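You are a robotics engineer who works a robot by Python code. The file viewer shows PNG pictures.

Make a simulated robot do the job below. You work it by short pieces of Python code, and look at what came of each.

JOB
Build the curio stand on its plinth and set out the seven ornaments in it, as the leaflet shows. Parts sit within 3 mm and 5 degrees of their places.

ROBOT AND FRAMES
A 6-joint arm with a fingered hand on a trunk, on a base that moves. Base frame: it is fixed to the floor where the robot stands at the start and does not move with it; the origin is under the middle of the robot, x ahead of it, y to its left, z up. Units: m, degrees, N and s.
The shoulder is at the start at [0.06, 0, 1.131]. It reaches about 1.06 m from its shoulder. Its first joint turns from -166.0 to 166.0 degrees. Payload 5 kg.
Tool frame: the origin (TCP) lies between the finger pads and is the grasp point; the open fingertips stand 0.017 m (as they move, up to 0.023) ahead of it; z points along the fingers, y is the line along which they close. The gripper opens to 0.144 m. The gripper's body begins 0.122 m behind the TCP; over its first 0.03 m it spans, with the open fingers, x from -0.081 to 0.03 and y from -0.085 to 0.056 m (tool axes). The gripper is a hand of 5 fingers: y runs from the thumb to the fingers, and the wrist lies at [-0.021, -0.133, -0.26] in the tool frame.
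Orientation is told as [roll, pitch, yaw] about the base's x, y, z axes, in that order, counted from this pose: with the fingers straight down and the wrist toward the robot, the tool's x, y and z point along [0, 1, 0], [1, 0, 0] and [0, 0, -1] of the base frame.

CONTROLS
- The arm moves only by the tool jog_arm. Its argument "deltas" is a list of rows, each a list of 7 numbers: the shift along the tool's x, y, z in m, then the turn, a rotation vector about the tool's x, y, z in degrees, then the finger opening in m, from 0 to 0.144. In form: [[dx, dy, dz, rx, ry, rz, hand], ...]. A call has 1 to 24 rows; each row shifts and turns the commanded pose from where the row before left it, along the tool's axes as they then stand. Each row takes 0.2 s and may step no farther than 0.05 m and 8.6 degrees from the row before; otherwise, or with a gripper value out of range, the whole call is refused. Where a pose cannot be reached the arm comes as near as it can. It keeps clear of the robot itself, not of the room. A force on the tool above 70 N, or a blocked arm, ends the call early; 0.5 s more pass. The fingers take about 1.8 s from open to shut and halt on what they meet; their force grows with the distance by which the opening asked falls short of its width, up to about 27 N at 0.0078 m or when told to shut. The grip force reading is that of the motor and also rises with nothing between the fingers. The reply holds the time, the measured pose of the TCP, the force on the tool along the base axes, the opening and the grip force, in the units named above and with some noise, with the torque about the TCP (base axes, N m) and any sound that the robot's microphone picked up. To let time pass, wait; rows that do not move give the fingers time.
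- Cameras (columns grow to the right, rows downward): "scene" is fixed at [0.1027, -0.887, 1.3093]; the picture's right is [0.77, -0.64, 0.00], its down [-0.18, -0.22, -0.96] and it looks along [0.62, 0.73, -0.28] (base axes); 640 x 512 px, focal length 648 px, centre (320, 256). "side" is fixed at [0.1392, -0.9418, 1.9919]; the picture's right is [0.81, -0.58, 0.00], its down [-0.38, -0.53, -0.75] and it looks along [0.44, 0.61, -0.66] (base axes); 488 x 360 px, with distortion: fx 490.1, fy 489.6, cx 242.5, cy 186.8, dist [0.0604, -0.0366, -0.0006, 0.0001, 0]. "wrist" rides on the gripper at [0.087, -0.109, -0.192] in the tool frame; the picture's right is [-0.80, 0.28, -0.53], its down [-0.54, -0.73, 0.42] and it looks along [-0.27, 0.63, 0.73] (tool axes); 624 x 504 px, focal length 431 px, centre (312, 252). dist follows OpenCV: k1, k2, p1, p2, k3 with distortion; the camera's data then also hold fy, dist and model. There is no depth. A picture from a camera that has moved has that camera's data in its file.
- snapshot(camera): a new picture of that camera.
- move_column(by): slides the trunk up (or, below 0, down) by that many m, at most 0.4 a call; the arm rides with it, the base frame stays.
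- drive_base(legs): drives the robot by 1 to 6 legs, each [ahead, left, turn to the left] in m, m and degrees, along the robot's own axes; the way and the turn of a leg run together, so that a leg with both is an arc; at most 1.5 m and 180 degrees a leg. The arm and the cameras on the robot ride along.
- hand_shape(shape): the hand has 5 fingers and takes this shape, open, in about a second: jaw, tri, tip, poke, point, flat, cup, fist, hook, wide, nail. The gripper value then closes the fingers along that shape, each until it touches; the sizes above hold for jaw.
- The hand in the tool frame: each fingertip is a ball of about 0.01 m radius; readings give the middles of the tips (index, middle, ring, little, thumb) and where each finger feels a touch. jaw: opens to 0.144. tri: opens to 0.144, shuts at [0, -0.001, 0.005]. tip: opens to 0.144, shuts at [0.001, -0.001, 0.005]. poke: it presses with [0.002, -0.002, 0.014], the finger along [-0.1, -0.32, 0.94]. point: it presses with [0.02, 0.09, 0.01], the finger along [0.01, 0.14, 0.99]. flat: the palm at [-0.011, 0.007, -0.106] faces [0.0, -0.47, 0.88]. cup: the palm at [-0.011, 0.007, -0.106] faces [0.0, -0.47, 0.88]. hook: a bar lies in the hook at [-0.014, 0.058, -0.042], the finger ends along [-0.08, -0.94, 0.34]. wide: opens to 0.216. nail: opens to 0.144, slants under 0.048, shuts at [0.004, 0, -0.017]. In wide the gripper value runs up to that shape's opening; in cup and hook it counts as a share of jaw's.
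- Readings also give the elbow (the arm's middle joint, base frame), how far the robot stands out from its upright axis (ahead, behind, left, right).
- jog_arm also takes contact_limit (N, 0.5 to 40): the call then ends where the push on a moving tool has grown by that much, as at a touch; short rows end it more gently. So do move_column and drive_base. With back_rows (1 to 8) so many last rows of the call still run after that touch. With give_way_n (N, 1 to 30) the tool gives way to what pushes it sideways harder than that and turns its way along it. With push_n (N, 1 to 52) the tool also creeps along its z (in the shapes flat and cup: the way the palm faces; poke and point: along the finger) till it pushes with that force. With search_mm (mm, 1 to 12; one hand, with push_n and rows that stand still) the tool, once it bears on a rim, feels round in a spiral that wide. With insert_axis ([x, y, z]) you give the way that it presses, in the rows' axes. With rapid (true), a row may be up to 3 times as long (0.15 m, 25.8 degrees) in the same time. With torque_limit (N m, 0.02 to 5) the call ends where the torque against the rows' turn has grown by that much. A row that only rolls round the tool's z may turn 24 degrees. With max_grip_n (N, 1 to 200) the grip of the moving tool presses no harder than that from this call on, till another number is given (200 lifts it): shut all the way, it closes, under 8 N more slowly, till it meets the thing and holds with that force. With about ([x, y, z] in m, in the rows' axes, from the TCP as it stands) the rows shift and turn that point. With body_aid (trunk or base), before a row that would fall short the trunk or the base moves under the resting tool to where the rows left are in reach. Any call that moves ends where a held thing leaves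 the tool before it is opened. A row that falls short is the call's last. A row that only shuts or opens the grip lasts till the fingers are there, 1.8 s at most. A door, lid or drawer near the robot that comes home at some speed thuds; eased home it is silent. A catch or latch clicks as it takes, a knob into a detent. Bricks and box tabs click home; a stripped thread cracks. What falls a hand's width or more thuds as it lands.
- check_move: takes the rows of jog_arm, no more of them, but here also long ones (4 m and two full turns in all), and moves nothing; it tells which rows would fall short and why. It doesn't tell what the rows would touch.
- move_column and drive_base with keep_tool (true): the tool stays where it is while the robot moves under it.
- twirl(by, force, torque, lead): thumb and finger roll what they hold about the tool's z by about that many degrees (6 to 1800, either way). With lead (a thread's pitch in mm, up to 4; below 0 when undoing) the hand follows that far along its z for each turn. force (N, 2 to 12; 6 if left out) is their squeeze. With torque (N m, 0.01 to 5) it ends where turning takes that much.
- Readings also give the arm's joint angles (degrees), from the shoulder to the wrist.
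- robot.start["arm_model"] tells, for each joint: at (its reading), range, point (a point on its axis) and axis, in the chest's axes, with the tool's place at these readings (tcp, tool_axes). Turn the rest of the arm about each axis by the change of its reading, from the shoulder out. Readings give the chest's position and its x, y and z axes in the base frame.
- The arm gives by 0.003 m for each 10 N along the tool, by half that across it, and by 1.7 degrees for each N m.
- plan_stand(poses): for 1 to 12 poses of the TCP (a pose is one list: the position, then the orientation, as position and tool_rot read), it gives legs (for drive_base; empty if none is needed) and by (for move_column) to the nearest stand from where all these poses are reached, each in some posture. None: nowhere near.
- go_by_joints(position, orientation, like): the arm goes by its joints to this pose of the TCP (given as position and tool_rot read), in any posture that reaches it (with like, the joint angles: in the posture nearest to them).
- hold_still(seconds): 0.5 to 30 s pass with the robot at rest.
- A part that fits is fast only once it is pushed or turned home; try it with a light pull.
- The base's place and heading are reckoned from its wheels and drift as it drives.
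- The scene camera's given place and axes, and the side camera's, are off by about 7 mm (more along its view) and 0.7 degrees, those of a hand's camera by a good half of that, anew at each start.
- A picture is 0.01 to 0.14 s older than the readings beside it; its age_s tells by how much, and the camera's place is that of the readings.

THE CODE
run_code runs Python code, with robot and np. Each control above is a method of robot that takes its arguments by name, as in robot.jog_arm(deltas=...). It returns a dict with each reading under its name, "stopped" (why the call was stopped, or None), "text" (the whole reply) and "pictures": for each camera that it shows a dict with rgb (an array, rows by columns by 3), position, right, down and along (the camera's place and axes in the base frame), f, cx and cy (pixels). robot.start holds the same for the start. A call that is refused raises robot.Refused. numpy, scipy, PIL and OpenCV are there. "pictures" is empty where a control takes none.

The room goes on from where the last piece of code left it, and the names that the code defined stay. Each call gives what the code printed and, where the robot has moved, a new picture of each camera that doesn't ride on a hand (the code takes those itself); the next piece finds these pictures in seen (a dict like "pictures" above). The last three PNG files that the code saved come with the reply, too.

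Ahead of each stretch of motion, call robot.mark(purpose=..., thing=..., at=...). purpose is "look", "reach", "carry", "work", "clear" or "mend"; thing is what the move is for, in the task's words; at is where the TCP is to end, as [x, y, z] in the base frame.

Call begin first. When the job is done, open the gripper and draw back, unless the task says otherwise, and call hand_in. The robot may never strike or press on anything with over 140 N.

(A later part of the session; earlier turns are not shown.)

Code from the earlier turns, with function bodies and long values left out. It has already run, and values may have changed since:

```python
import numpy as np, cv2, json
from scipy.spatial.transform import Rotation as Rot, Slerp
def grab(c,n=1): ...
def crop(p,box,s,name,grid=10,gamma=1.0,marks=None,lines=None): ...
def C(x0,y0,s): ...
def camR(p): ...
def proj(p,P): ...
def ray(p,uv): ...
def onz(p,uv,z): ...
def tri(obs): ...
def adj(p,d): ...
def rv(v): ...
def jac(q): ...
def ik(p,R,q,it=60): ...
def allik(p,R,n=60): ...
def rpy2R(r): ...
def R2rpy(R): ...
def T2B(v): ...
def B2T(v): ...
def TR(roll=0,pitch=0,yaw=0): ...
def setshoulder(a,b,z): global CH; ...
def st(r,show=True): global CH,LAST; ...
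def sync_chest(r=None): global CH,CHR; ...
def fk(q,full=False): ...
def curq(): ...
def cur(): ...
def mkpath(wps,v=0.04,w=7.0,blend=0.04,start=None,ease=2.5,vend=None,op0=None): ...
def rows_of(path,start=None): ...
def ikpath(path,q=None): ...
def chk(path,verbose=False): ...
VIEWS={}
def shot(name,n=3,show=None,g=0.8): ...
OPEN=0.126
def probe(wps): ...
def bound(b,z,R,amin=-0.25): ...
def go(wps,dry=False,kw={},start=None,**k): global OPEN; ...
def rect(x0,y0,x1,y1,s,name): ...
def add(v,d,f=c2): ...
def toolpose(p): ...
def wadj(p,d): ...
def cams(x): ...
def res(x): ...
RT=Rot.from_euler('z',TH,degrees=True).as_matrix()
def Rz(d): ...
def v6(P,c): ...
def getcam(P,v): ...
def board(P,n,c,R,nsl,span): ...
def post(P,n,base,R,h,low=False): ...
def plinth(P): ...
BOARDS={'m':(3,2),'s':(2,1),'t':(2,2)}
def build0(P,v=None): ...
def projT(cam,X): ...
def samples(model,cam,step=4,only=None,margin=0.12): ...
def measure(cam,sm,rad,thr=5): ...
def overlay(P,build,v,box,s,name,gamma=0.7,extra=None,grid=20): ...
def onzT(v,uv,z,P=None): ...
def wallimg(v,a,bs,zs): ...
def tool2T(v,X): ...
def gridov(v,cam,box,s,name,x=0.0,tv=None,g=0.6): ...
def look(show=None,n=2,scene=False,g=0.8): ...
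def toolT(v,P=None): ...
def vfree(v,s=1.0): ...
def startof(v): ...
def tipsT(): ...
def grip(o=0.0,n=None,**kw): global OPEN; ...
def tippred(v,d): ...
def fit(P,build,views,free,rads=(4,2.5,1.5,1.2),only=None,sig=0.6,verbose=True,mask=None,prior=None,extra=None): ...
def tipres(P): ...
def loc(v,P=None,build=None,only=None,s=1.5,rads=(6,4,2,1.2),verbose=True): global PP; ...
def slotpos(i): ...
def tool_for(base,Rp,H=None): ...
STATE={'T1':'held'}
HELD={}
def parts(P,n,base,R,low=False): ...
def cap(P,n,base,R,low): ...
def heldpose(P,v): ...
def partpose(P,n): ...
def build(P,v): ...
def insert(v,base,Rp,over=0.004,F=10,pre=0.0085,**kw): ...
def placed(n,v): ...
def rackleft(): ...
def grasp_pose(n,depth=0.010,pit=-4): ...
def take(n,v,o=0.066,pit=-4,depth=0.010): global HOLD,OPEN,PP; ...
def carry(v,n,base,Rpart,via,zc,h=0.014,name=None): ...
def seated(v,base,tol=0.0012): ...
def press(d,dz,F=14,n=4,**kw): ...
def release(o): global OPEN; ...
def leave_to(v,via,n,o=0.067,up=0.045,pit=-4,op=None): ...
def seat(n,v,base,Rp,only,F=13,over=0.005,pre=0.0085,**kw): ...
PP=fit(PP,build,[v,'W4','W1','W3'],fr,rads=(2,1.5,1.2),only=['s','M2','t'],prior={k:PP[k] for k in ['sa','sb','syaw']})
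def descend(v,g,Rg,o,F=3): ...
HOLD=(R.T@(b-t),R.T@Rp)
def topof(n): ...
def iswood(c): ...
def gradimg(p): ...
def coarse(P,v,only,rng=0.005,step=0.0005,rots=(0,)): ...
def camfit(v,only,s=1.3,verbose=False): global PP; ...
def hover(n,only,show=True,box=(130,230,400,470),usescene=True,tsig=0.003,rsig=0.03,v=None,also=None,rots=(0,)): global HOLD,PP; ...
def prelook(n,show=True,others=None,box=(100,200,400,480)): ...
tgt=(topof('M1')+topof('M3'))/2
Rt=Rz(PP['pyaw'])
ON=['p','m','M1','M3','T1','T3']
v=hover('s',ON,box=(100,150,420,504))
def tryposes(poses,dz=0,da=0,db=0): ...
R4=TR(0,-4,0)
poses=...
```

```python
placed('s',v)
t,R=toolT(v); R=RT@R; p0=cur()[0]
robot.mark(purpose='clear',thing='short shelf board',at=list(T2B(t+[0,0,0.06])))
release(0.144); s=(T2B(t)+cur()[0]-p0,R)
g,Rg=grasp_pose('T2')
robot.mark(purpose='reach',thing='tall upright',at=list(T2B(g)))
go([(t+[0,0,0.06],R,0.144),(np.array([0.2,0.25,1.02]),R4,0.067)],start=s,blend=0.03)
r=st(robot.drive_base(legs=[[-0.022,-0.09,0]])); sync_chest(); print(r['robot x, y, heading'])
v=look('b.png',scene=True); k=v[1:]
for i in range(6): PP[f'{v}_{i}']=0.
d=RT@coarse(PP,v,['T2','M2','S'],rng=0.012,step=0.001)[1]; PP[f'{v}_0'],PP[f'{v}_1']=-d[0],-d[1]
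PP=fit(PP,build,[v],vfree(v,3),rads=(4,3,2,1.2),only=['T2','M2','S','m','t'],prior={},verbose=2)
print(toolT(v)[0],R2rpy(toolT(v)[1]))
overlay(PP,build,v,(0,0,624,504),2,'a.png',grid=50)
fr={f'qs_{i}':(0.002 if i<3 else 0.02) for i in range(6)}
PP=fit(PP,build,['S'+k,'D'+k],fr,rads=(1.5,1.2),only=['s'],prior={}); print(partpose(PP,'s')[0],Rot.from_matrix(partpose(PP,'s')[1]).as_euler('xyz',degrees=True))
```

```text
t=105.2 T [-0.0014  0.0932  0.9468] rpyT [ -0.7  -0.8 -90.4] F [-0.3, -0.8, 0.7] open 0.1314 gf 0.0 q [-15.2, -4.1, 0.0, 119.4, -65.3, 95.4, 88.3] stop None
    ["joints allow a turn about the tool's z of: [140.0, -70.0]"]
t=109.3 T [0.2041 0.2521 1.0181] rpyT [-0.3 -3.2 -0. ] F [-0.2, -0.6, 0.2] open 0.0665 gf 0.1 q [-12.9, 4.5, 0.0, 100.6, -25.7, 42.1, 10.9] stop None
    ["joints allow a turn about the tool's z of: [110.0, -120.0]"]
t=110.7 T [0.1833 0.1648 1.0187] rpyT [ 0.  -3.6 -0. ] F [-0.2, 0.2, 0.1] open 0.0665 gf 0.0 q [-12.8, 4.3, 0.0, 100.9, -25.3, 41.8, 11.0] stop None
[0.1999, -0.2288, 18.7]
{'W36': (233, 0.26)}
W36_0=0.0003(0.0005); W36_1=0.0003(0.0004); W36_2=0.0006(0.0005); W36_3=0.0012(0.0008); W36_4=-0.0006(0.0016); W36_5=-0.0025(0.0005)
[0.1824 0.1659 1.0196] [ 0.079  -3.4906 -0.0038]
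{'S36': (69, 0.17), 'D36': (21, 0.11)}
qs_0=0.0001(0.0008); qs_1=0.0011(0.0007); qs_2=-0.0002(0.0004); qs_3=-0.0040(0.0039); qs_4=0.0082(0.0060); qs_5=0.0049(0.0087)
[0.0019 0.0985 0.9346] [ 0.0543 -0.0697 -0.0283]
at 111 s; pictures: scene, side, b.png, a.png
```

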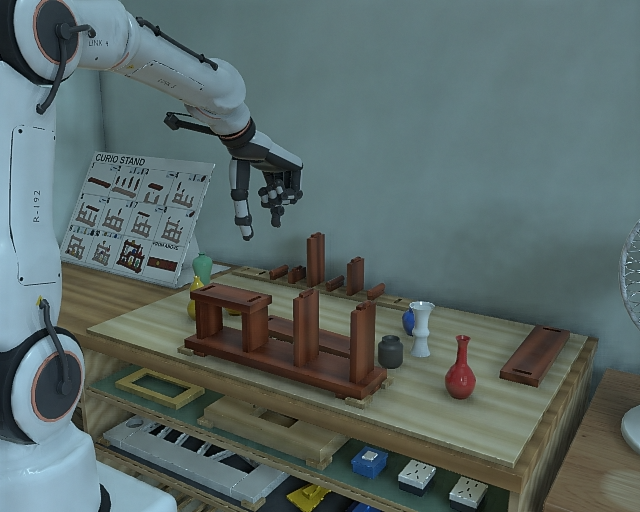

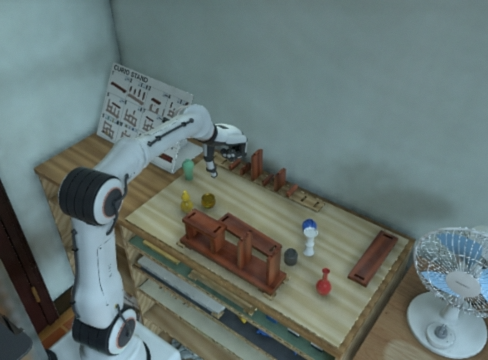

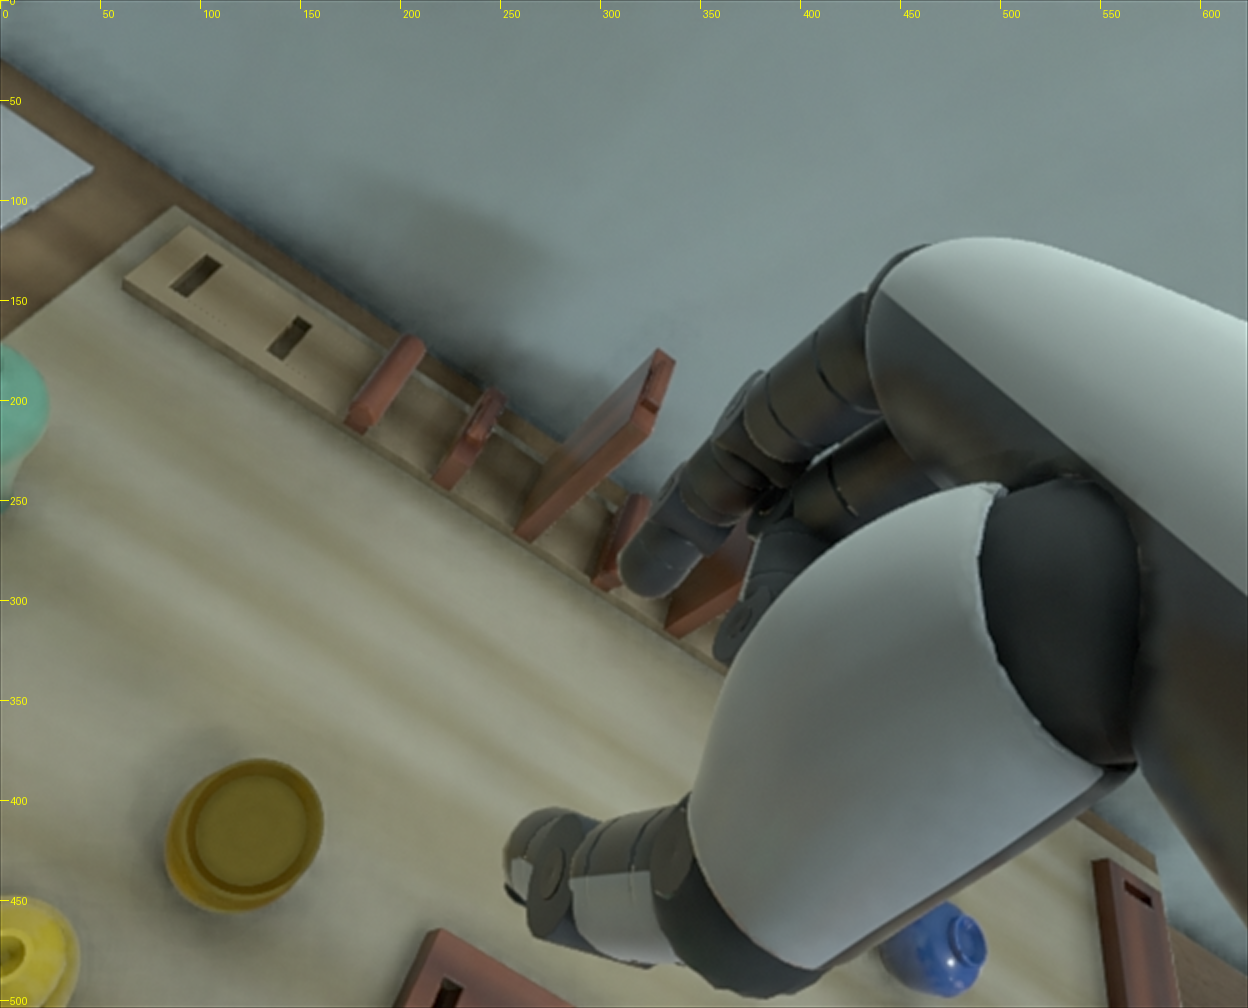

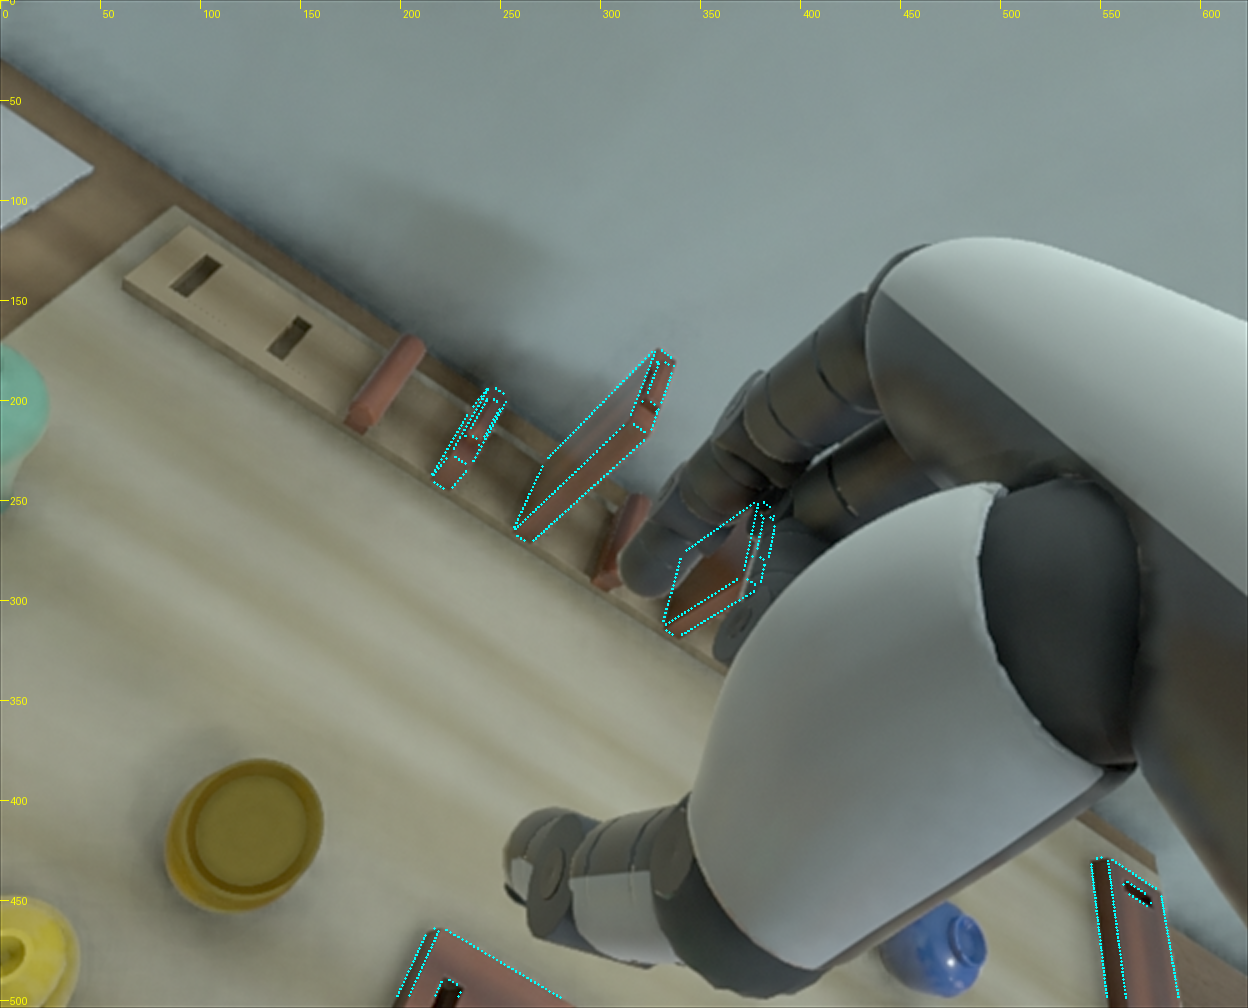

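```python
def bslot(n,i):
    b,R=partpose(PP,n); ns,k=BOARDS[n]; return b+R@[0,np.linspace(k*0.05,-k*0.05,ns)[i],PP['bT']]
pre=g+[-0.006,0,0.038]
go([(pre+[-0.004,0,0.02],Rg,0.067),(pre,Rg,0.067)],start=startof(v),blend=0.02)
v=prelook('T2',show=False,others=['T2','S','M2'])
v=take('T2',v)
tgt=bslot('s',0); print(tgt)
carry(v,'T2',tgt,Rt,[(0.15,0.148,1.085)],1.01)
v=hover('T2',['p','s','M1','M3','m'])
```

```text
t=112.7 T [0.3596 0.1642 0.9859] rpyT [-0.1 -3.8  0.1] F [0.0, 0.0, 0.5] open 0.0665 gf 0.1 q [-9.1, 34.5, 0.0, 64.1, -21.9, 48.0, 1.4] stop None
    ["joints allow a turn about the tool's z of: [60.0, -60.0]"]
{'W37': (216, 0.33)}

W37 tool [0.3627 0.1639 0.9845] [-0.03 -3.82  0.34] corr [ 0.0016 -0.0002 -0.0013  0.0031  0.0005  0.0021]
t=114.2 T [0.3662 0.1611 0.9493] rpyT [-0.1 -3.8  0.1] F [0.9, 0.3, 0.1] open 0.0658 gf 0.2 q [-8.9, 36.1, 0.0, 66.7, -21.1, 43.0, 3.6] stop None
    ["joints allow a turn about the tool's z of: [60.0, -60.0]"]
t=115.3 T [0.3663 0.1613 0.9488] rpyT [-0.1 -3.8  0.1] F [-1.0, 0.3, 0.8] open 0.0512 gf 27.1 q [-8.9, 36.1, 0.0, 66.6, -21.1, 43.1, 3.6] stop None
    ['mean force: [0.14, 0.07, -0.16]', 'touch: [[0.0, 0.0295, 0.0048], -, -, -, [0.0008, -0.0267, 0.0039]]', "joints allow a turn about the tool's z of: [60.0, -60.0]"]
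   tips [[-0.0008, 0.036, 0.005], [0.0013, -0.035, 0.0041]] torque [-0.01, -0.02, -0.03]
{'W38': (131, 0.26)}

tool [0.3669 0.1629 0.9498] hold [ 0.0004 -0.0055  0.1009]
[0.002  0.1485 0.9473]
t=119.5 T [-0.0014  0.1458  1.0626] rpyT [-0.2 -4.  -0. ] F [0.3, 0.6, -0.8] open 0.0496 gf 27.0 q [-17.6, -26.6, 0.0, 123.8, -30.5, 51.9, 12.0] stop None
    ['touch: [[-0.0004, 0.029, 0.0047], -, -, -, [0.0005, -0.0268, 0.0054]]', "joints allow a turn about the tool's z of: [150.0, -130.0]"]
{'W39': (385, 0.21), 'S39': (353, 0.12), 'D39': (134, 0.11)}
h39_0=0.0004(0.0002); h39_1=0.0001(0.0001); h39_2=0.0023(0.0002); h39_3=-0.0076(0.0014); h39_4=-0.0145(0.0026); h39_5=-0.0079(0.0026)
tool [-0.0002  0.147   1.0608] [-0.11 -3.98 -0.03] part [0.0014 0.1473 0.9617] [-0.45 -0.84 -0.43] hold [ 0.0004 -0.0054  0.099 ] coarse [-0.0005  0.      0.    ] 0
at 120 s; pictures: scene, side, a.png, b.png
```

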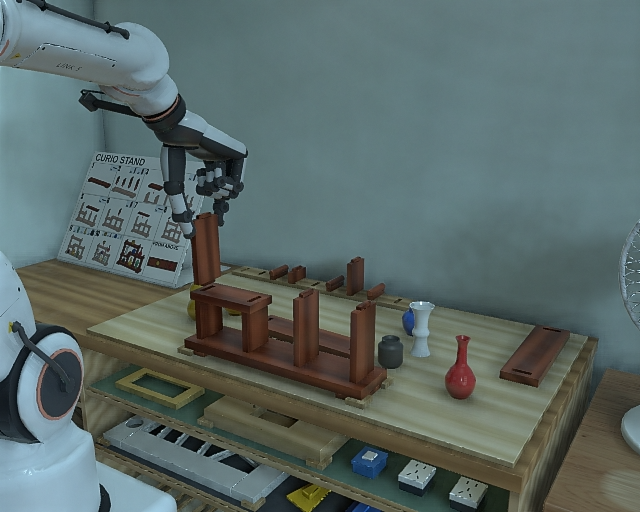

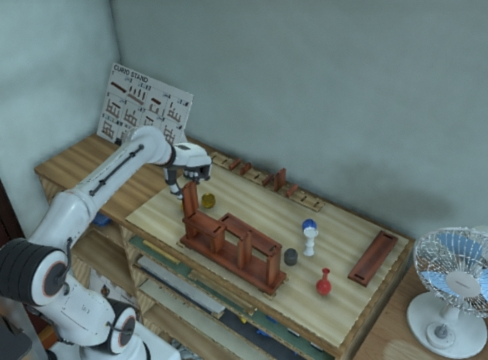

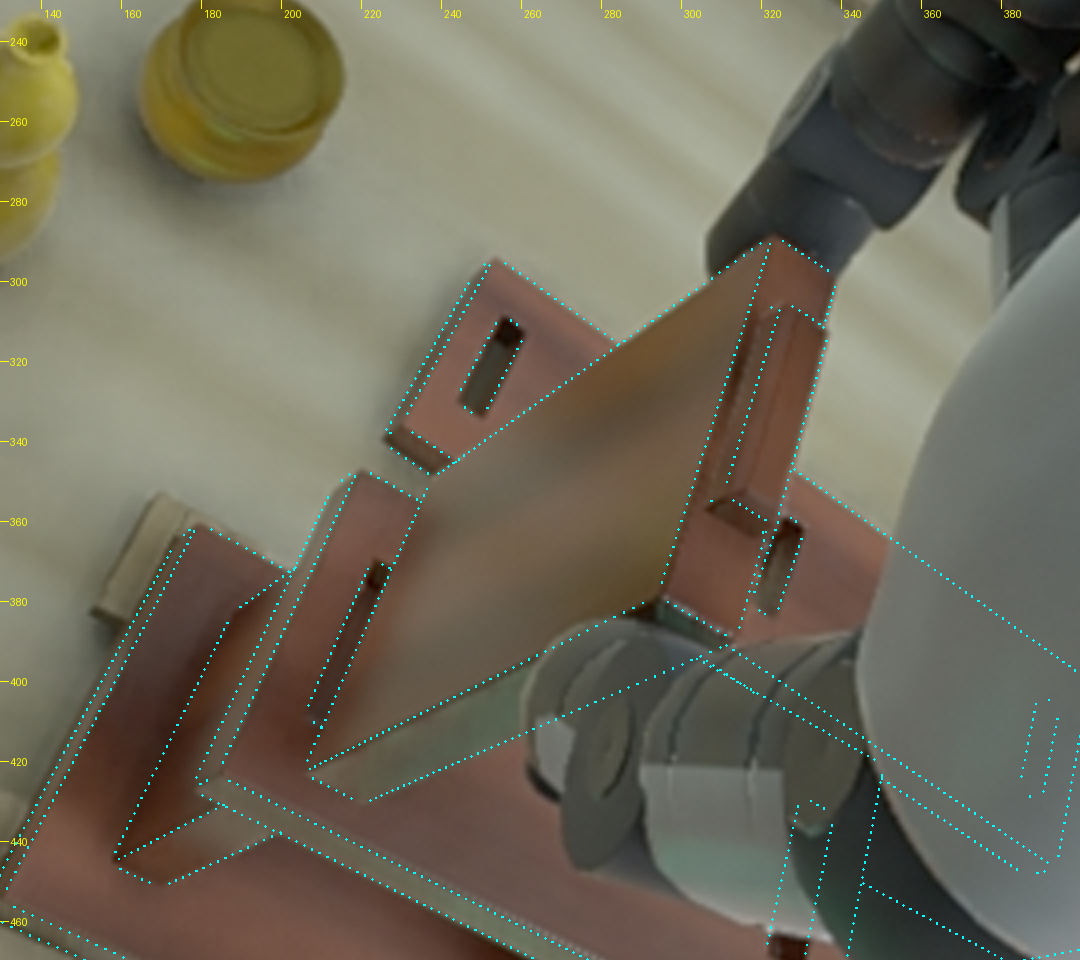

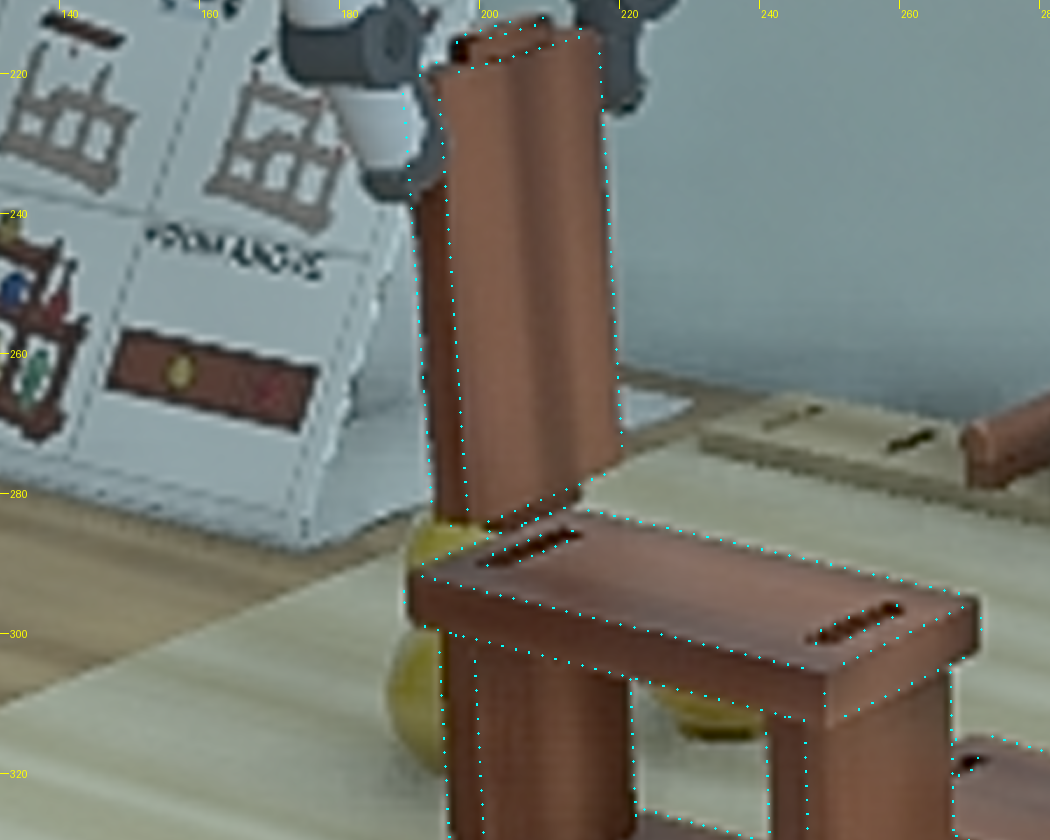

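```python
v=seat('T2',v,tgt,Rt,['p','s','M1','M3','m'],F=18)
assert seated(v,tgt)
placed('T2',v)
_gp=grasp_pose
def grasp_pose(n,depth=0.010,pit=-4): return _gp(n,{'S':0.007}.get(n,depth),pit)
leave_to(v,[(0.13,0.17,1.105)],'S')
v=prelook('S',others=['S','M2','m','t'])
```

```text
t=121.2 T [0.0017 0.1471 1.0469] rpyT [ 0.5 -3.5  0.1] F [-0.9, -1.1, 10.3] open 0.0494 gf 27.4 q [-17.0, -25.6, 0.0, 125.0, -28.9, 49.3, 12.5] stop None
    ['touch: [[-0.0002, 0.0282, 0.0058], -, -, -, [-0.0001, -0.0263, 0.0049]]', "joints allow a turn about the tool's z of: [210.0, -130.0]"]
left to go by readings -0.0014 torque [-0.06, 0.14, 0.01]
{'W40': (378, 0.24), 'S40': (341, 0.14), 'D40': (131, 0.11)}
h40_0=0.0003(0.0002); h40_1=-0.0011(0.0001); h40_2=0.0010(0.0003); h40_3=-0.0146(0.0019); h40_4=0.0067(0.0024); h40_5=0.0081(0.0025)
tool [0.0024 0.1482 1.046 ] [ 0.62 -3.73  0.11] part [0.0028 0.148  0.9475] [-0.59 -0.25  0.23] hold [-0.0012 -0.006   0.0983] coarse [-0.001  -0.0005  0.    ] 0
seat error [ 0.0009 -0.0005  0.0001] tilt 0.68
seat error [ 0.0009 -0.0005  0.0001] tilt 0.68
t=122.9 T [0.0011 0.147  1.0466] rpyT [ 0.5 -3.5  0.1] F [-0.2, -0.1, 0.1] open 0.0667 gf 0.0 q [-17.0, -25.8, 0.0, 125.1, -28.9, 49.4, 12.5] stop None
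    ["joints allow a turn about the tool's z of: [210.0, -130.0]"]
t=127.0 T [0.3609 0.2127 0.9055] rpyT [-0.2 -3.7  0. ] F [0.2, -0.4, 0.2] open 0.0666 gf 0.1 q [-13.4, 38.7, 0.0, 68.7, -26.2, 39.1, 13.8] stop None
    ["joints allow a turn about the tool's z of: [60.0, -70.0]"]
{'W41': (155, 0.29)}

W41 tool [0.3631 0.2125 0.9033] [ 0.04 -3.63  0.39] corr [ 0.0022 -0.0002 -0.0019  0.0009 -0.0005  0.005 ]
at 127 s; pictures: scene, side, a.png
```

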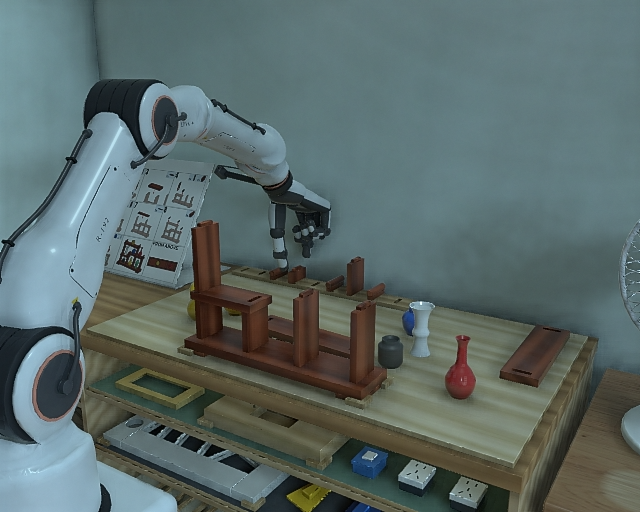

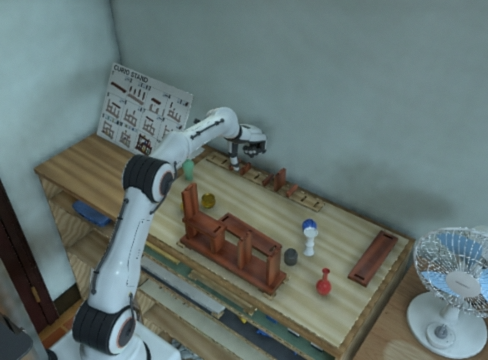

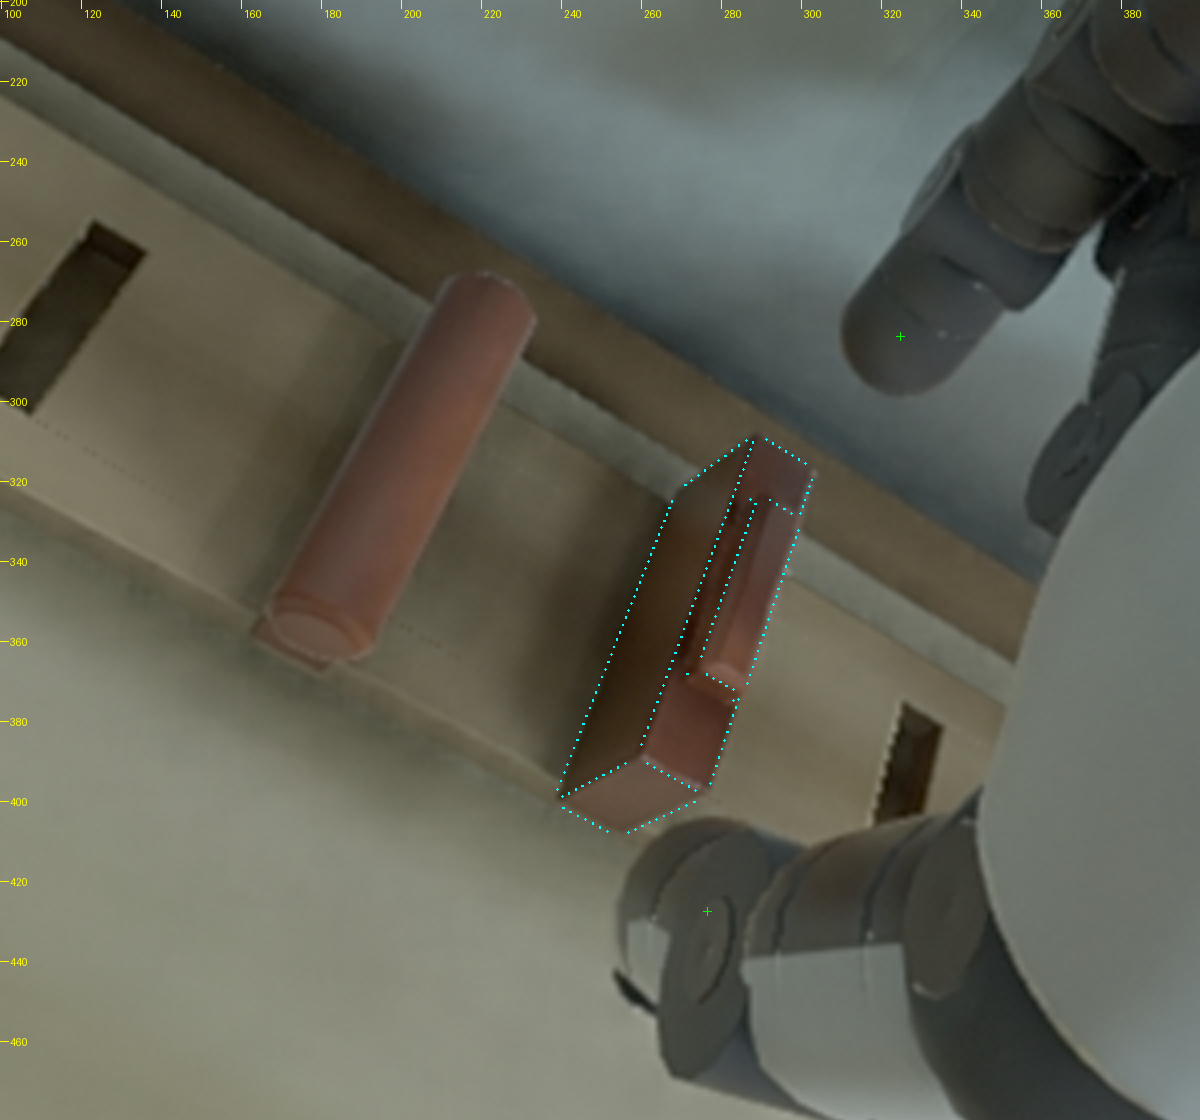

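```python
def take(n,v,o=0.066,pit=-4,depth=0.010,only=None):
    global HOLD,PP,OPEN
    g,Rg=grasp_pose(n,depth,pit); s=startof(v); t=B2T(s[0])
    path=mkpath([(np.array([g[0],g[1],t[2]-0.014]),Rg,o),(g,Rg,o)],start=s,v=0.012,ease=1.3,blend=0.01)
    rows=rows_of(path,s); assert not robot.check_move(deltas=rows).get('would fall short')
    r=st(robot.jog_arm(deltas=rows)); 
    assert np.linalg.norm(r['contact_force'])<4 and 'touch' not in r, 'contact on the way down'
    grip(0.0)
    v=look(); camfit(v,only or [n],verbose=True)
    t,R=toolT(v); b,Rp=partpose(PP,n); HOLD=(R.T@(b-t),R.T@Rp); STATE[n]='held'
    print('tool',t,'hold',HOLD[0]); return v
v=take('S',v,only=['S','t'])
tgt=bslot('s',1); print(tgt)
carry(v,'S',tgt,Rt,[(0.17,0.055,1.0)],0.92)
v=hover('S',['p','s','M1','M3','m','T2'])
```

```text
t=128.4 T [0.3659 0.212  0.8679] rpyT [-0.4 -4.2 -0.4] F [-0.4, -0.2, 0.1] open 0.0655 gf 0.1 q [-13.5, 41.1, 0.0, 70.2, -28.4, 34.6, 18.8] stop None
    ["joints allow a turn about the tool's z of: [60.0, -10.0]"]
t=129.9 T [0.3662 0.2114 0.8678] rpyT [-0.4 -4.2 -0.5] F [0.8, -0.1, 0.5] open 0.0489 gf 27.1 q [-13.5, 41.1, 0.0, 70.3, -28.4, 34.5, 18.9] stop None
    ['mean force: [0.11, -0.08, -0.14]', 'touch: [[0.0015, 0.0279, 0.0053], -, -, -, [-0.0004, -0.0279, 0.0049]]', "joints allow a turn about the tool's z of: [60.0, -10.0]"]
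   tips [[0.0011, 0.0351, 0.0058], [-0.001, -0.0361, 0.0045]] torque [0.01, -0.02, 0.0]
{'W42': (80, 0.4)}

tool [0.367  0.2134 0.8691] hold [0.0001 0.     0.0204]
[0.0019 0.0485 0.9473]
t=134.2 T [0.0009 0.0457 0.983 ] rpyT [-0.2 -3.8 -0.6] F [0.2, -0.1, 1.1] open 0.0483 gf 26.9 q [2.3, -26.9, 0.0, 135.1, -7.5, 35.9, -12.0] stop None
    ['touch: [[0.0004, 0.0279, 0.0056], -, -, -, [0.0013, -0.0281, 0.0048]]', "joints allow a turn about the tool's z of: [0.0, 0.0]"]
{'W43': (679, 0.28), 'S43': (343, 0.14), 'D43': (114, 0.12)}
h43_0=0.0015(0.0003); h43_1=-0.0002(0.0001); h43_2=-0.0007(0.0003); h43_3=0.0135(0.0038); h43_4=-0.0127(0.0066); h43_5=-0.0083(0.0038)
tool [0.0004 0.0469 0.9816] [-0.3  -3.95 -0.47] part [0.0028 0.0467 0.9605] [ 0.62 -0.46 -0.25] hold [-0.0001  0.001   0.0212] coarse [-0.0005  0.      0.    ] 0
at 134 s; pictures: scene, side, a.png, b.png
```

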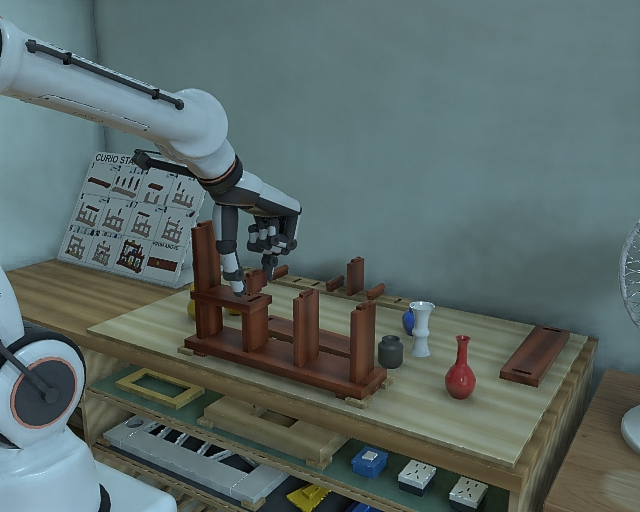

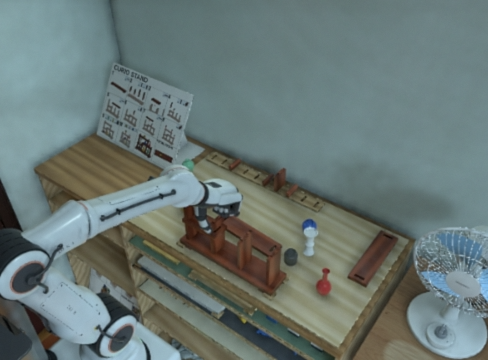

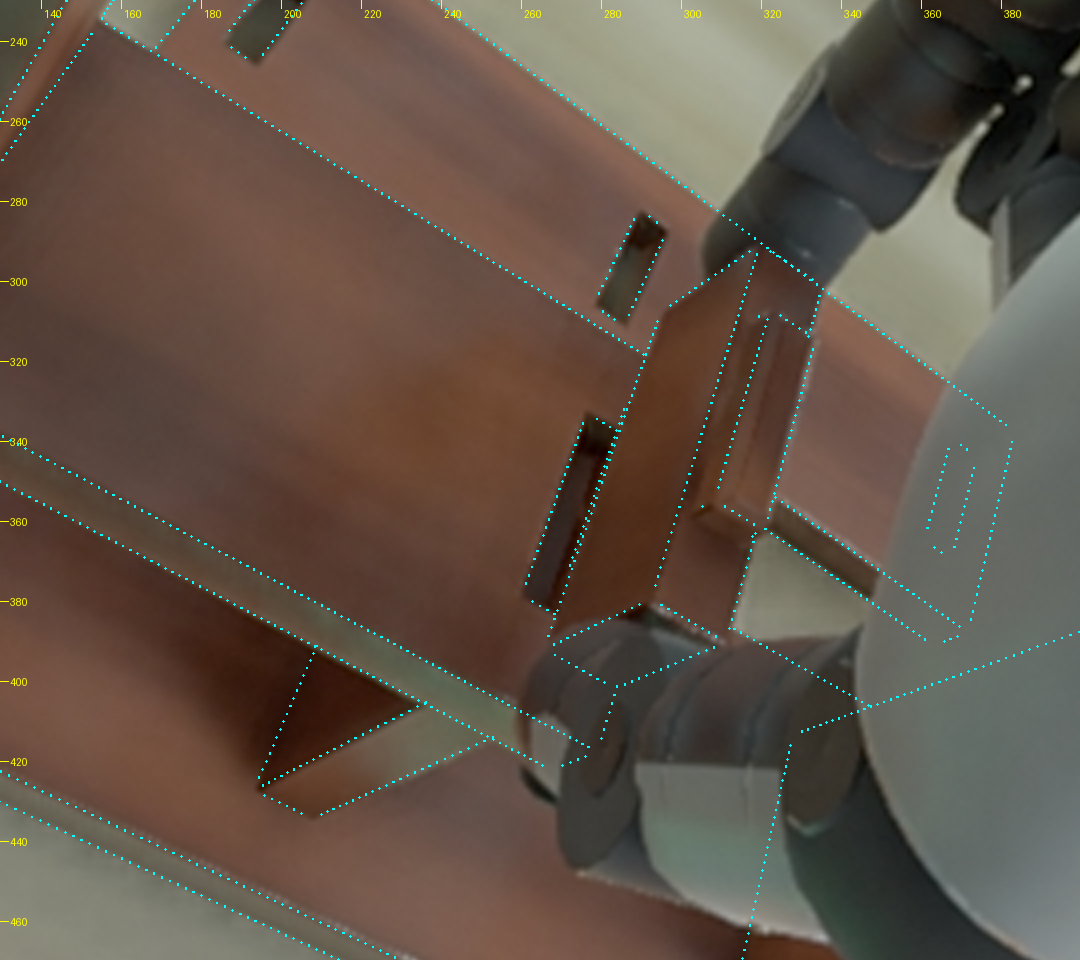

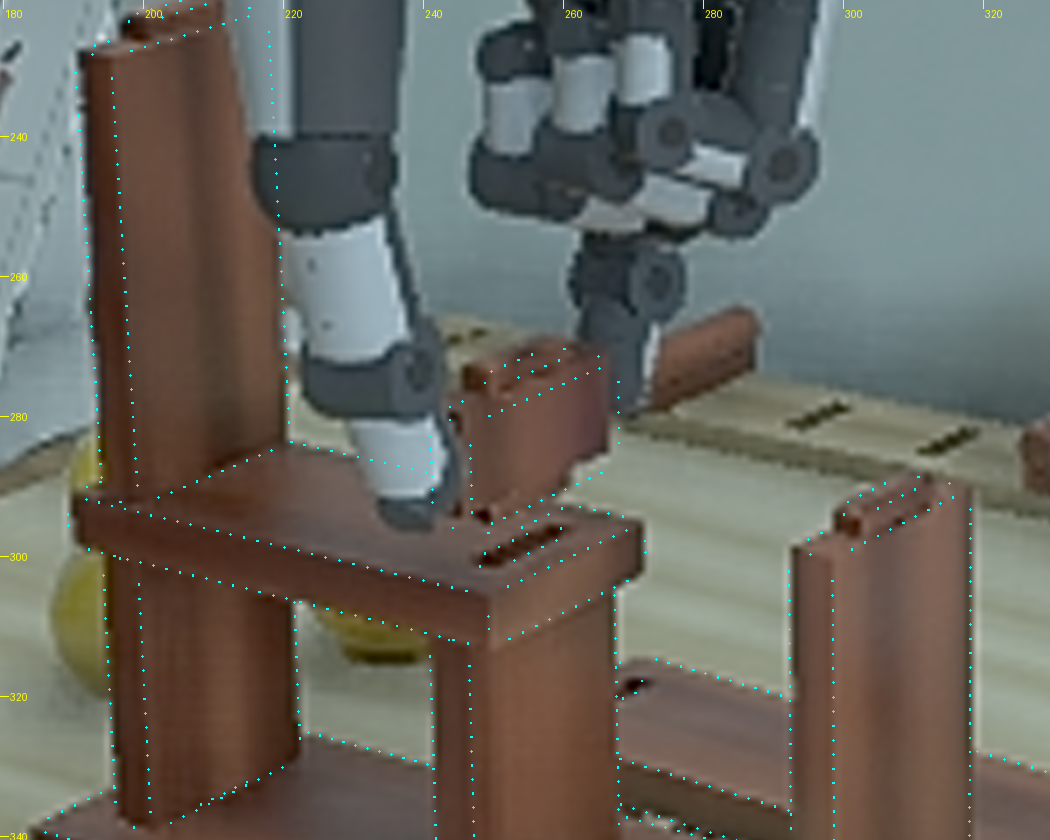

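```python
import re
def touches(r):
    s=[l for l in r['text'].split('\n') if l.startswith('touch:')]
    if not s: return []
    return [np.array(eval(x)) for x in re.findall(r'\[-?[\d.e-]+, -?[\d.e-]+, -?[\d.e-]+\]',s[0])]
def hover(n,only,show=True,box=(130,230,400,470),usescene=True,tsig=0.003,rsig=0.03,v=None,also=None,rots=(0,),axis=0):
    global PP,HOLD
    v=v or look(scene=True); k=v[1:]
    for i in range(6): PP[f'h{k}_{i}']=0.; PP[f'{v}_{i}']=0.
    t,R=toolT(v); HELD[k]=(n,t+R@HOLD[0],R@HOLD[1])
    camfit(v,only)
    t,R=toolT(v); b=t+R@HOLD[0]; Rb=R@HOLD[1]; HELD[k]=(n,b,Rb)
    _,d,rz,c=coarse(PP,v,[n],rng=0.004,rots=rots); b=Rz(rz)@(b-c)+c+d; Rb=Rz(rz)@Rb
    tc=touches(VIEWS[v]['r']); ex=None
    if len(tc)==2:
        mid=(tc[0]+tc[1])/2; e=Rb[:,axis]; ray_=b-B2T(getcam(PP,v)['position']); ray_/=np.linalg.norm(ray_)
        b=b+ray_*np.clip(((t+R@mid-b)@e)/(ray_@e),-0.003,0.003)
        def ex(Q):
            t,R=toolT(v,Q); _,b,Rb=heldpose(Q,v); return np.array([(t+R@mid-b)@Rb[:,axis]/0.0004])
    HELD[k]=(n,b,Rb)
    fr=vfree(v,1.3); fr.update({f'h{k}_{i}':(tsig if i<3 else rsig) for i in range(6)}); fr.update(also or {})
    PP=fit(PP,build,[v]+(['S'+k,'D'+k] if usescene else []),fr,rads=(2.5,2,1.5,1.2),only=only+[n],prior={},extra=ex)
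    t,R=toolT(v); _,b,Rp=heldpose(PP,v); HOLD=(R.T@(b-t),R.T@Rp)
    print('tool',t,R2rpy(R).round(2),'part',b,Rot.from_matrix(Rp).as_euler('xyz',degrees=True).round(2),'hold',HOLD[0],'coarse',d,rz)
    if show:
        overlay(PP,build,v,box,4 if box[2]-box[0]<300 else 3,'a.png')
        u=projT(getcam(PP,'S'+k),b)[0].astype(int); overlay(PP,build,'S'+k,(u[0]-75,u[1]-70,u[0]+75,u[1]+50),7,'b.png')
    return v
v=hover('S',['p','s','M1','M3','m','T2'],v=v)
```

```text
{'W43': (673, 0.27), 'S43': (348, 0.14), 'D43': (114, 0.11), 'x': (1, 0.75)}
h43_0=-0.0009(0.0002); h43_1=0.0002(0.0001); h43_2=0.0006(0.0002); h43_3=-0.0110(0.0037); h43_4=-0.0014(0.0063); h43_5=-0.0009(0.0038)
tool [0.0004 0.0469 0.9816] [-0.3  -3.95 -0.47] part [0.0004 0.0479 0.9635] [-0.01 -0.55 -0.3 ] hold [ 0.0011 -0.0012  0.018 ] coarse [0. 0. 0.] 0
at 134 s; pictures: a.png, b.png
```

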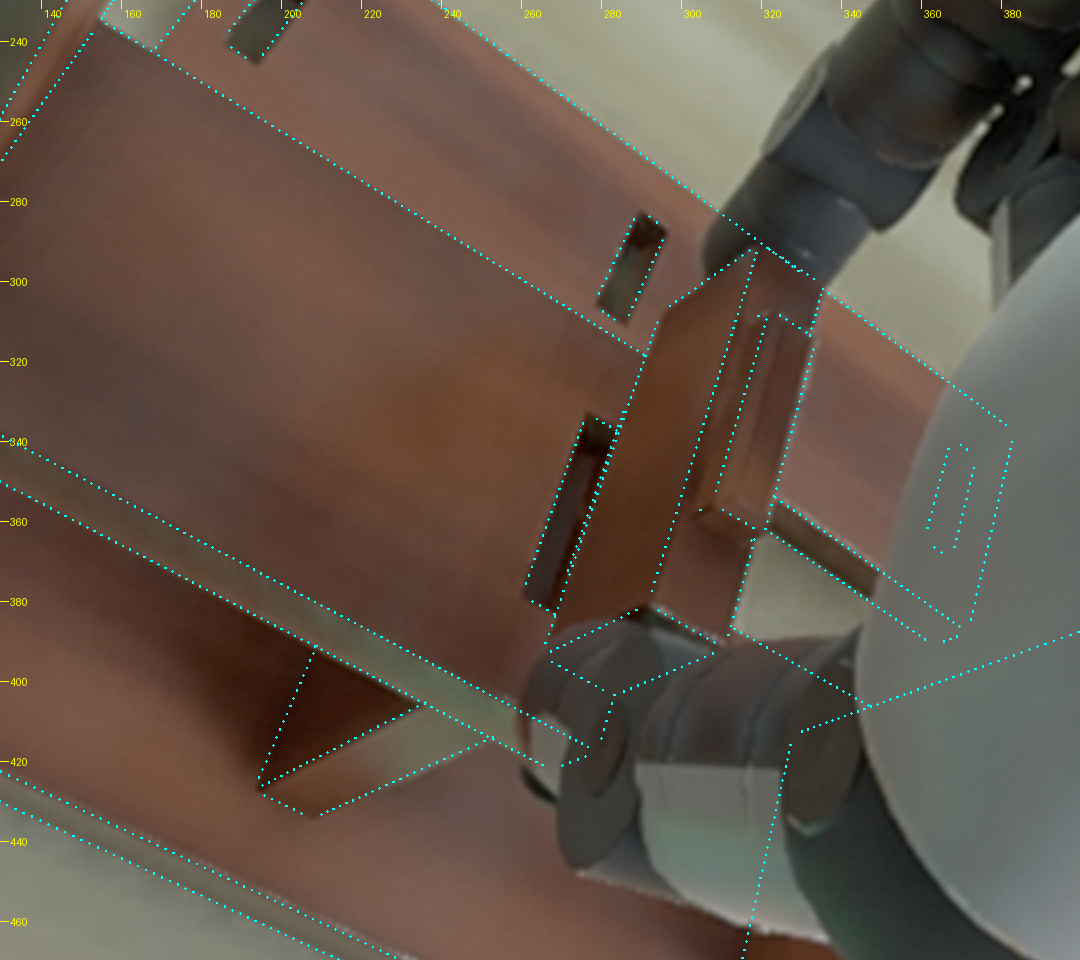

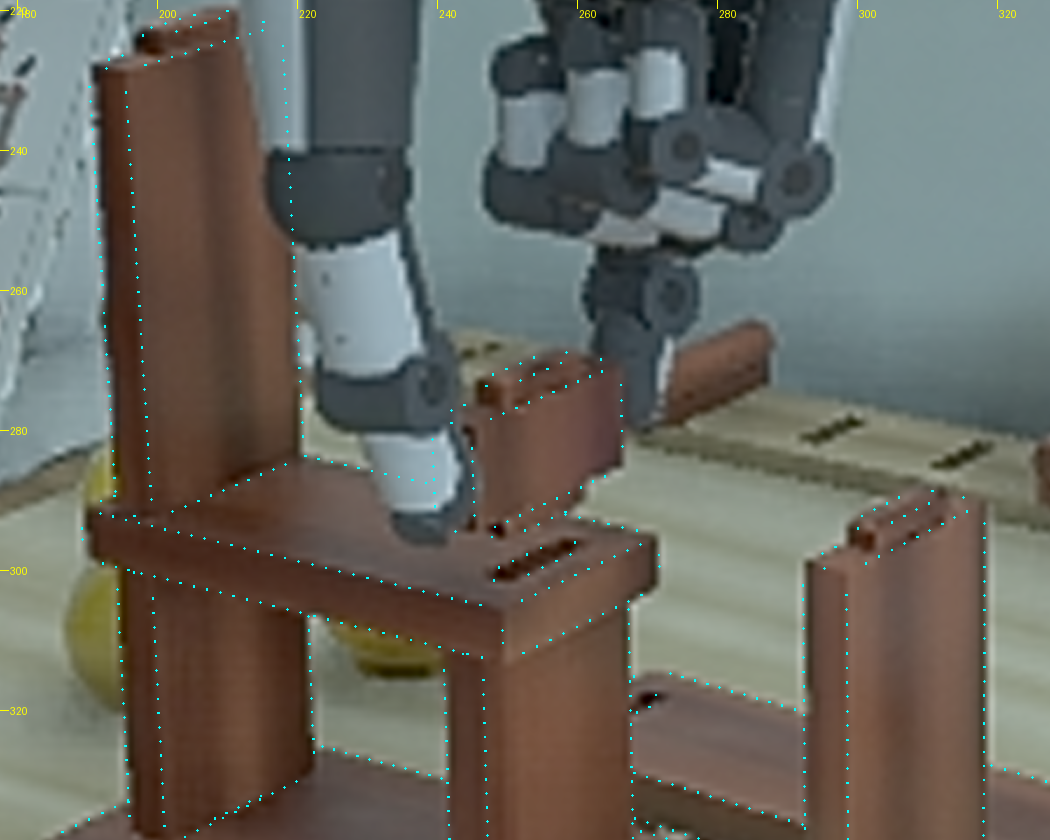

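```python
ON=['p','s','M1','M3','m','T2']
v=seat('S',v,tgt,Rt,ON,F=18)
assert seated(v,tgt)
placed('S',v)
t,R=toolT(v); R=RT@R; p0=cur()[0]
bm,Rm=partpose(PP,'m'); Rg=TR(6,-0.7,PP['myaw']); g=bm+[0,0,0.0125]+(RT.T@Rg)@[0,0.0005,0]
g+= -np.array([0,1,0])*((RT.T@Rg)@[0,0,0.005])[1]
w=[(t+[0,0,0.06],R,0.067),(np.array([0.135,0.018,1.03]),Rg,0.072),(g+[0.008,0,0.07],Rg,0.072),(g+[0.005,0,0.035],Rg,0.072)]
go(w,dry=True,start=(T2B(t),R),blend=0.03)
robot.mark(purpose='clear',thing='short upright',at=list(T2B(w[0][0])))
release(0.067); s=(T2B(t)+cur()[0]-p0,R)
robot.mark(purpose='reach',thing='three-slot shelf board',at=list(T2B(g)))
go(w,start=s,blend=0.03,v=0.033,kw={})
v=prelook('m',others=['m','p','s','T2','M2','t'],box=(0,0,624,504))
VIEWS['S'+v[1:]]=grab('scene',3); crop(VIEWS['S'+v[1:]],(160,130,400,370),4,'b.png',grid=20,gamma=0.7)
```

```text
t=135.9 T [0.0016 0.0451 0.9644] rpyT [-0.4 -3.5 -0.4] F [-2.2, -0.1, 8.8] open 0.0485 gf 26.6 q [2.0, -25.5, 0.0, 136.5, -7.4, 33.0, -10.7] stop None
    ['touch: [[0.0001, 0.0282, 0.0047], -, -, -, [0.0009, -0.0276, 0.0054]]', "joints allow a turn about the tool's z of: [0.0, 0.0]"]
left to go by readings -0.0023 torque [-0.04, 0.07, -0.04]
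{'W44': (651, 0.24), 'S44': (334, 0.14), 'D44': (112, 0.11), 'x': (1, 0.46)}
h44_0=-0.0001(0.0003); h44_1=0.0002(0.0002); h44_2=0.0011(0.0003); h44_3=0.0010(0.0075); h44_4=-0.0037(0.0062); h44_5=0.0095(0.0047)
tool [0.0018 0.0473 0.9649] [-0.68 -3.66 -0.48] part [0.0024 0.0479 0.9468] [-0.32 -0.47  0.21] hold [ 0.0008 -0.0006  0.0181] coarse [0. 0. 0.] 0
seat error [ 0.0005 -0.0006 -0.0005] tilt 0.61
seat error [ 0.0005 -0.0006 -0.0005] tilt 0.61
rows 11 margin [156.  57.  12. 148. 120. 147.] maxstep [2. 7. 6. 5. 6. 2.] err 0.0 qend [  8.   2. 122.  16.  22. -25.]
11 None
t=137.6 T [0.0009 0.046  0.9642] rpyT [-0.5 -3.4 -0.5] F [0.3, -0.6, 0.7] open 0.0667 gf 0.3 q [1.9, -25.6, 0.0, 136.6, -7.6, 33.1, -10.4] stop None
    ["joints allow a turn about the tool's z of: [0.0, 0.0]"]
t=141.4 T [0.1216 0.0169 0.8867] rpyT [ 6.2 -0.4 -4.2] F [-0.2, -0.3, -0.2] open 0.0695 gf 0.1 q [8.5, 2.5, 0.0, 122.0, 17.1, 22.9, -26.9] stop None
    ["joints allow a turn about the tool's z of: [0.0, 0.0]"]
{'W45': (377, 0.16)}

W45 tool [0.1227 0.018  0.8859] [ 6.43 -0.56 -4.06] corr [-0.0008 -0.     -0.0001  0.0025 -0.0026  0.0019]
at 141 s; pictures: scene, side, a.png, b.png
```

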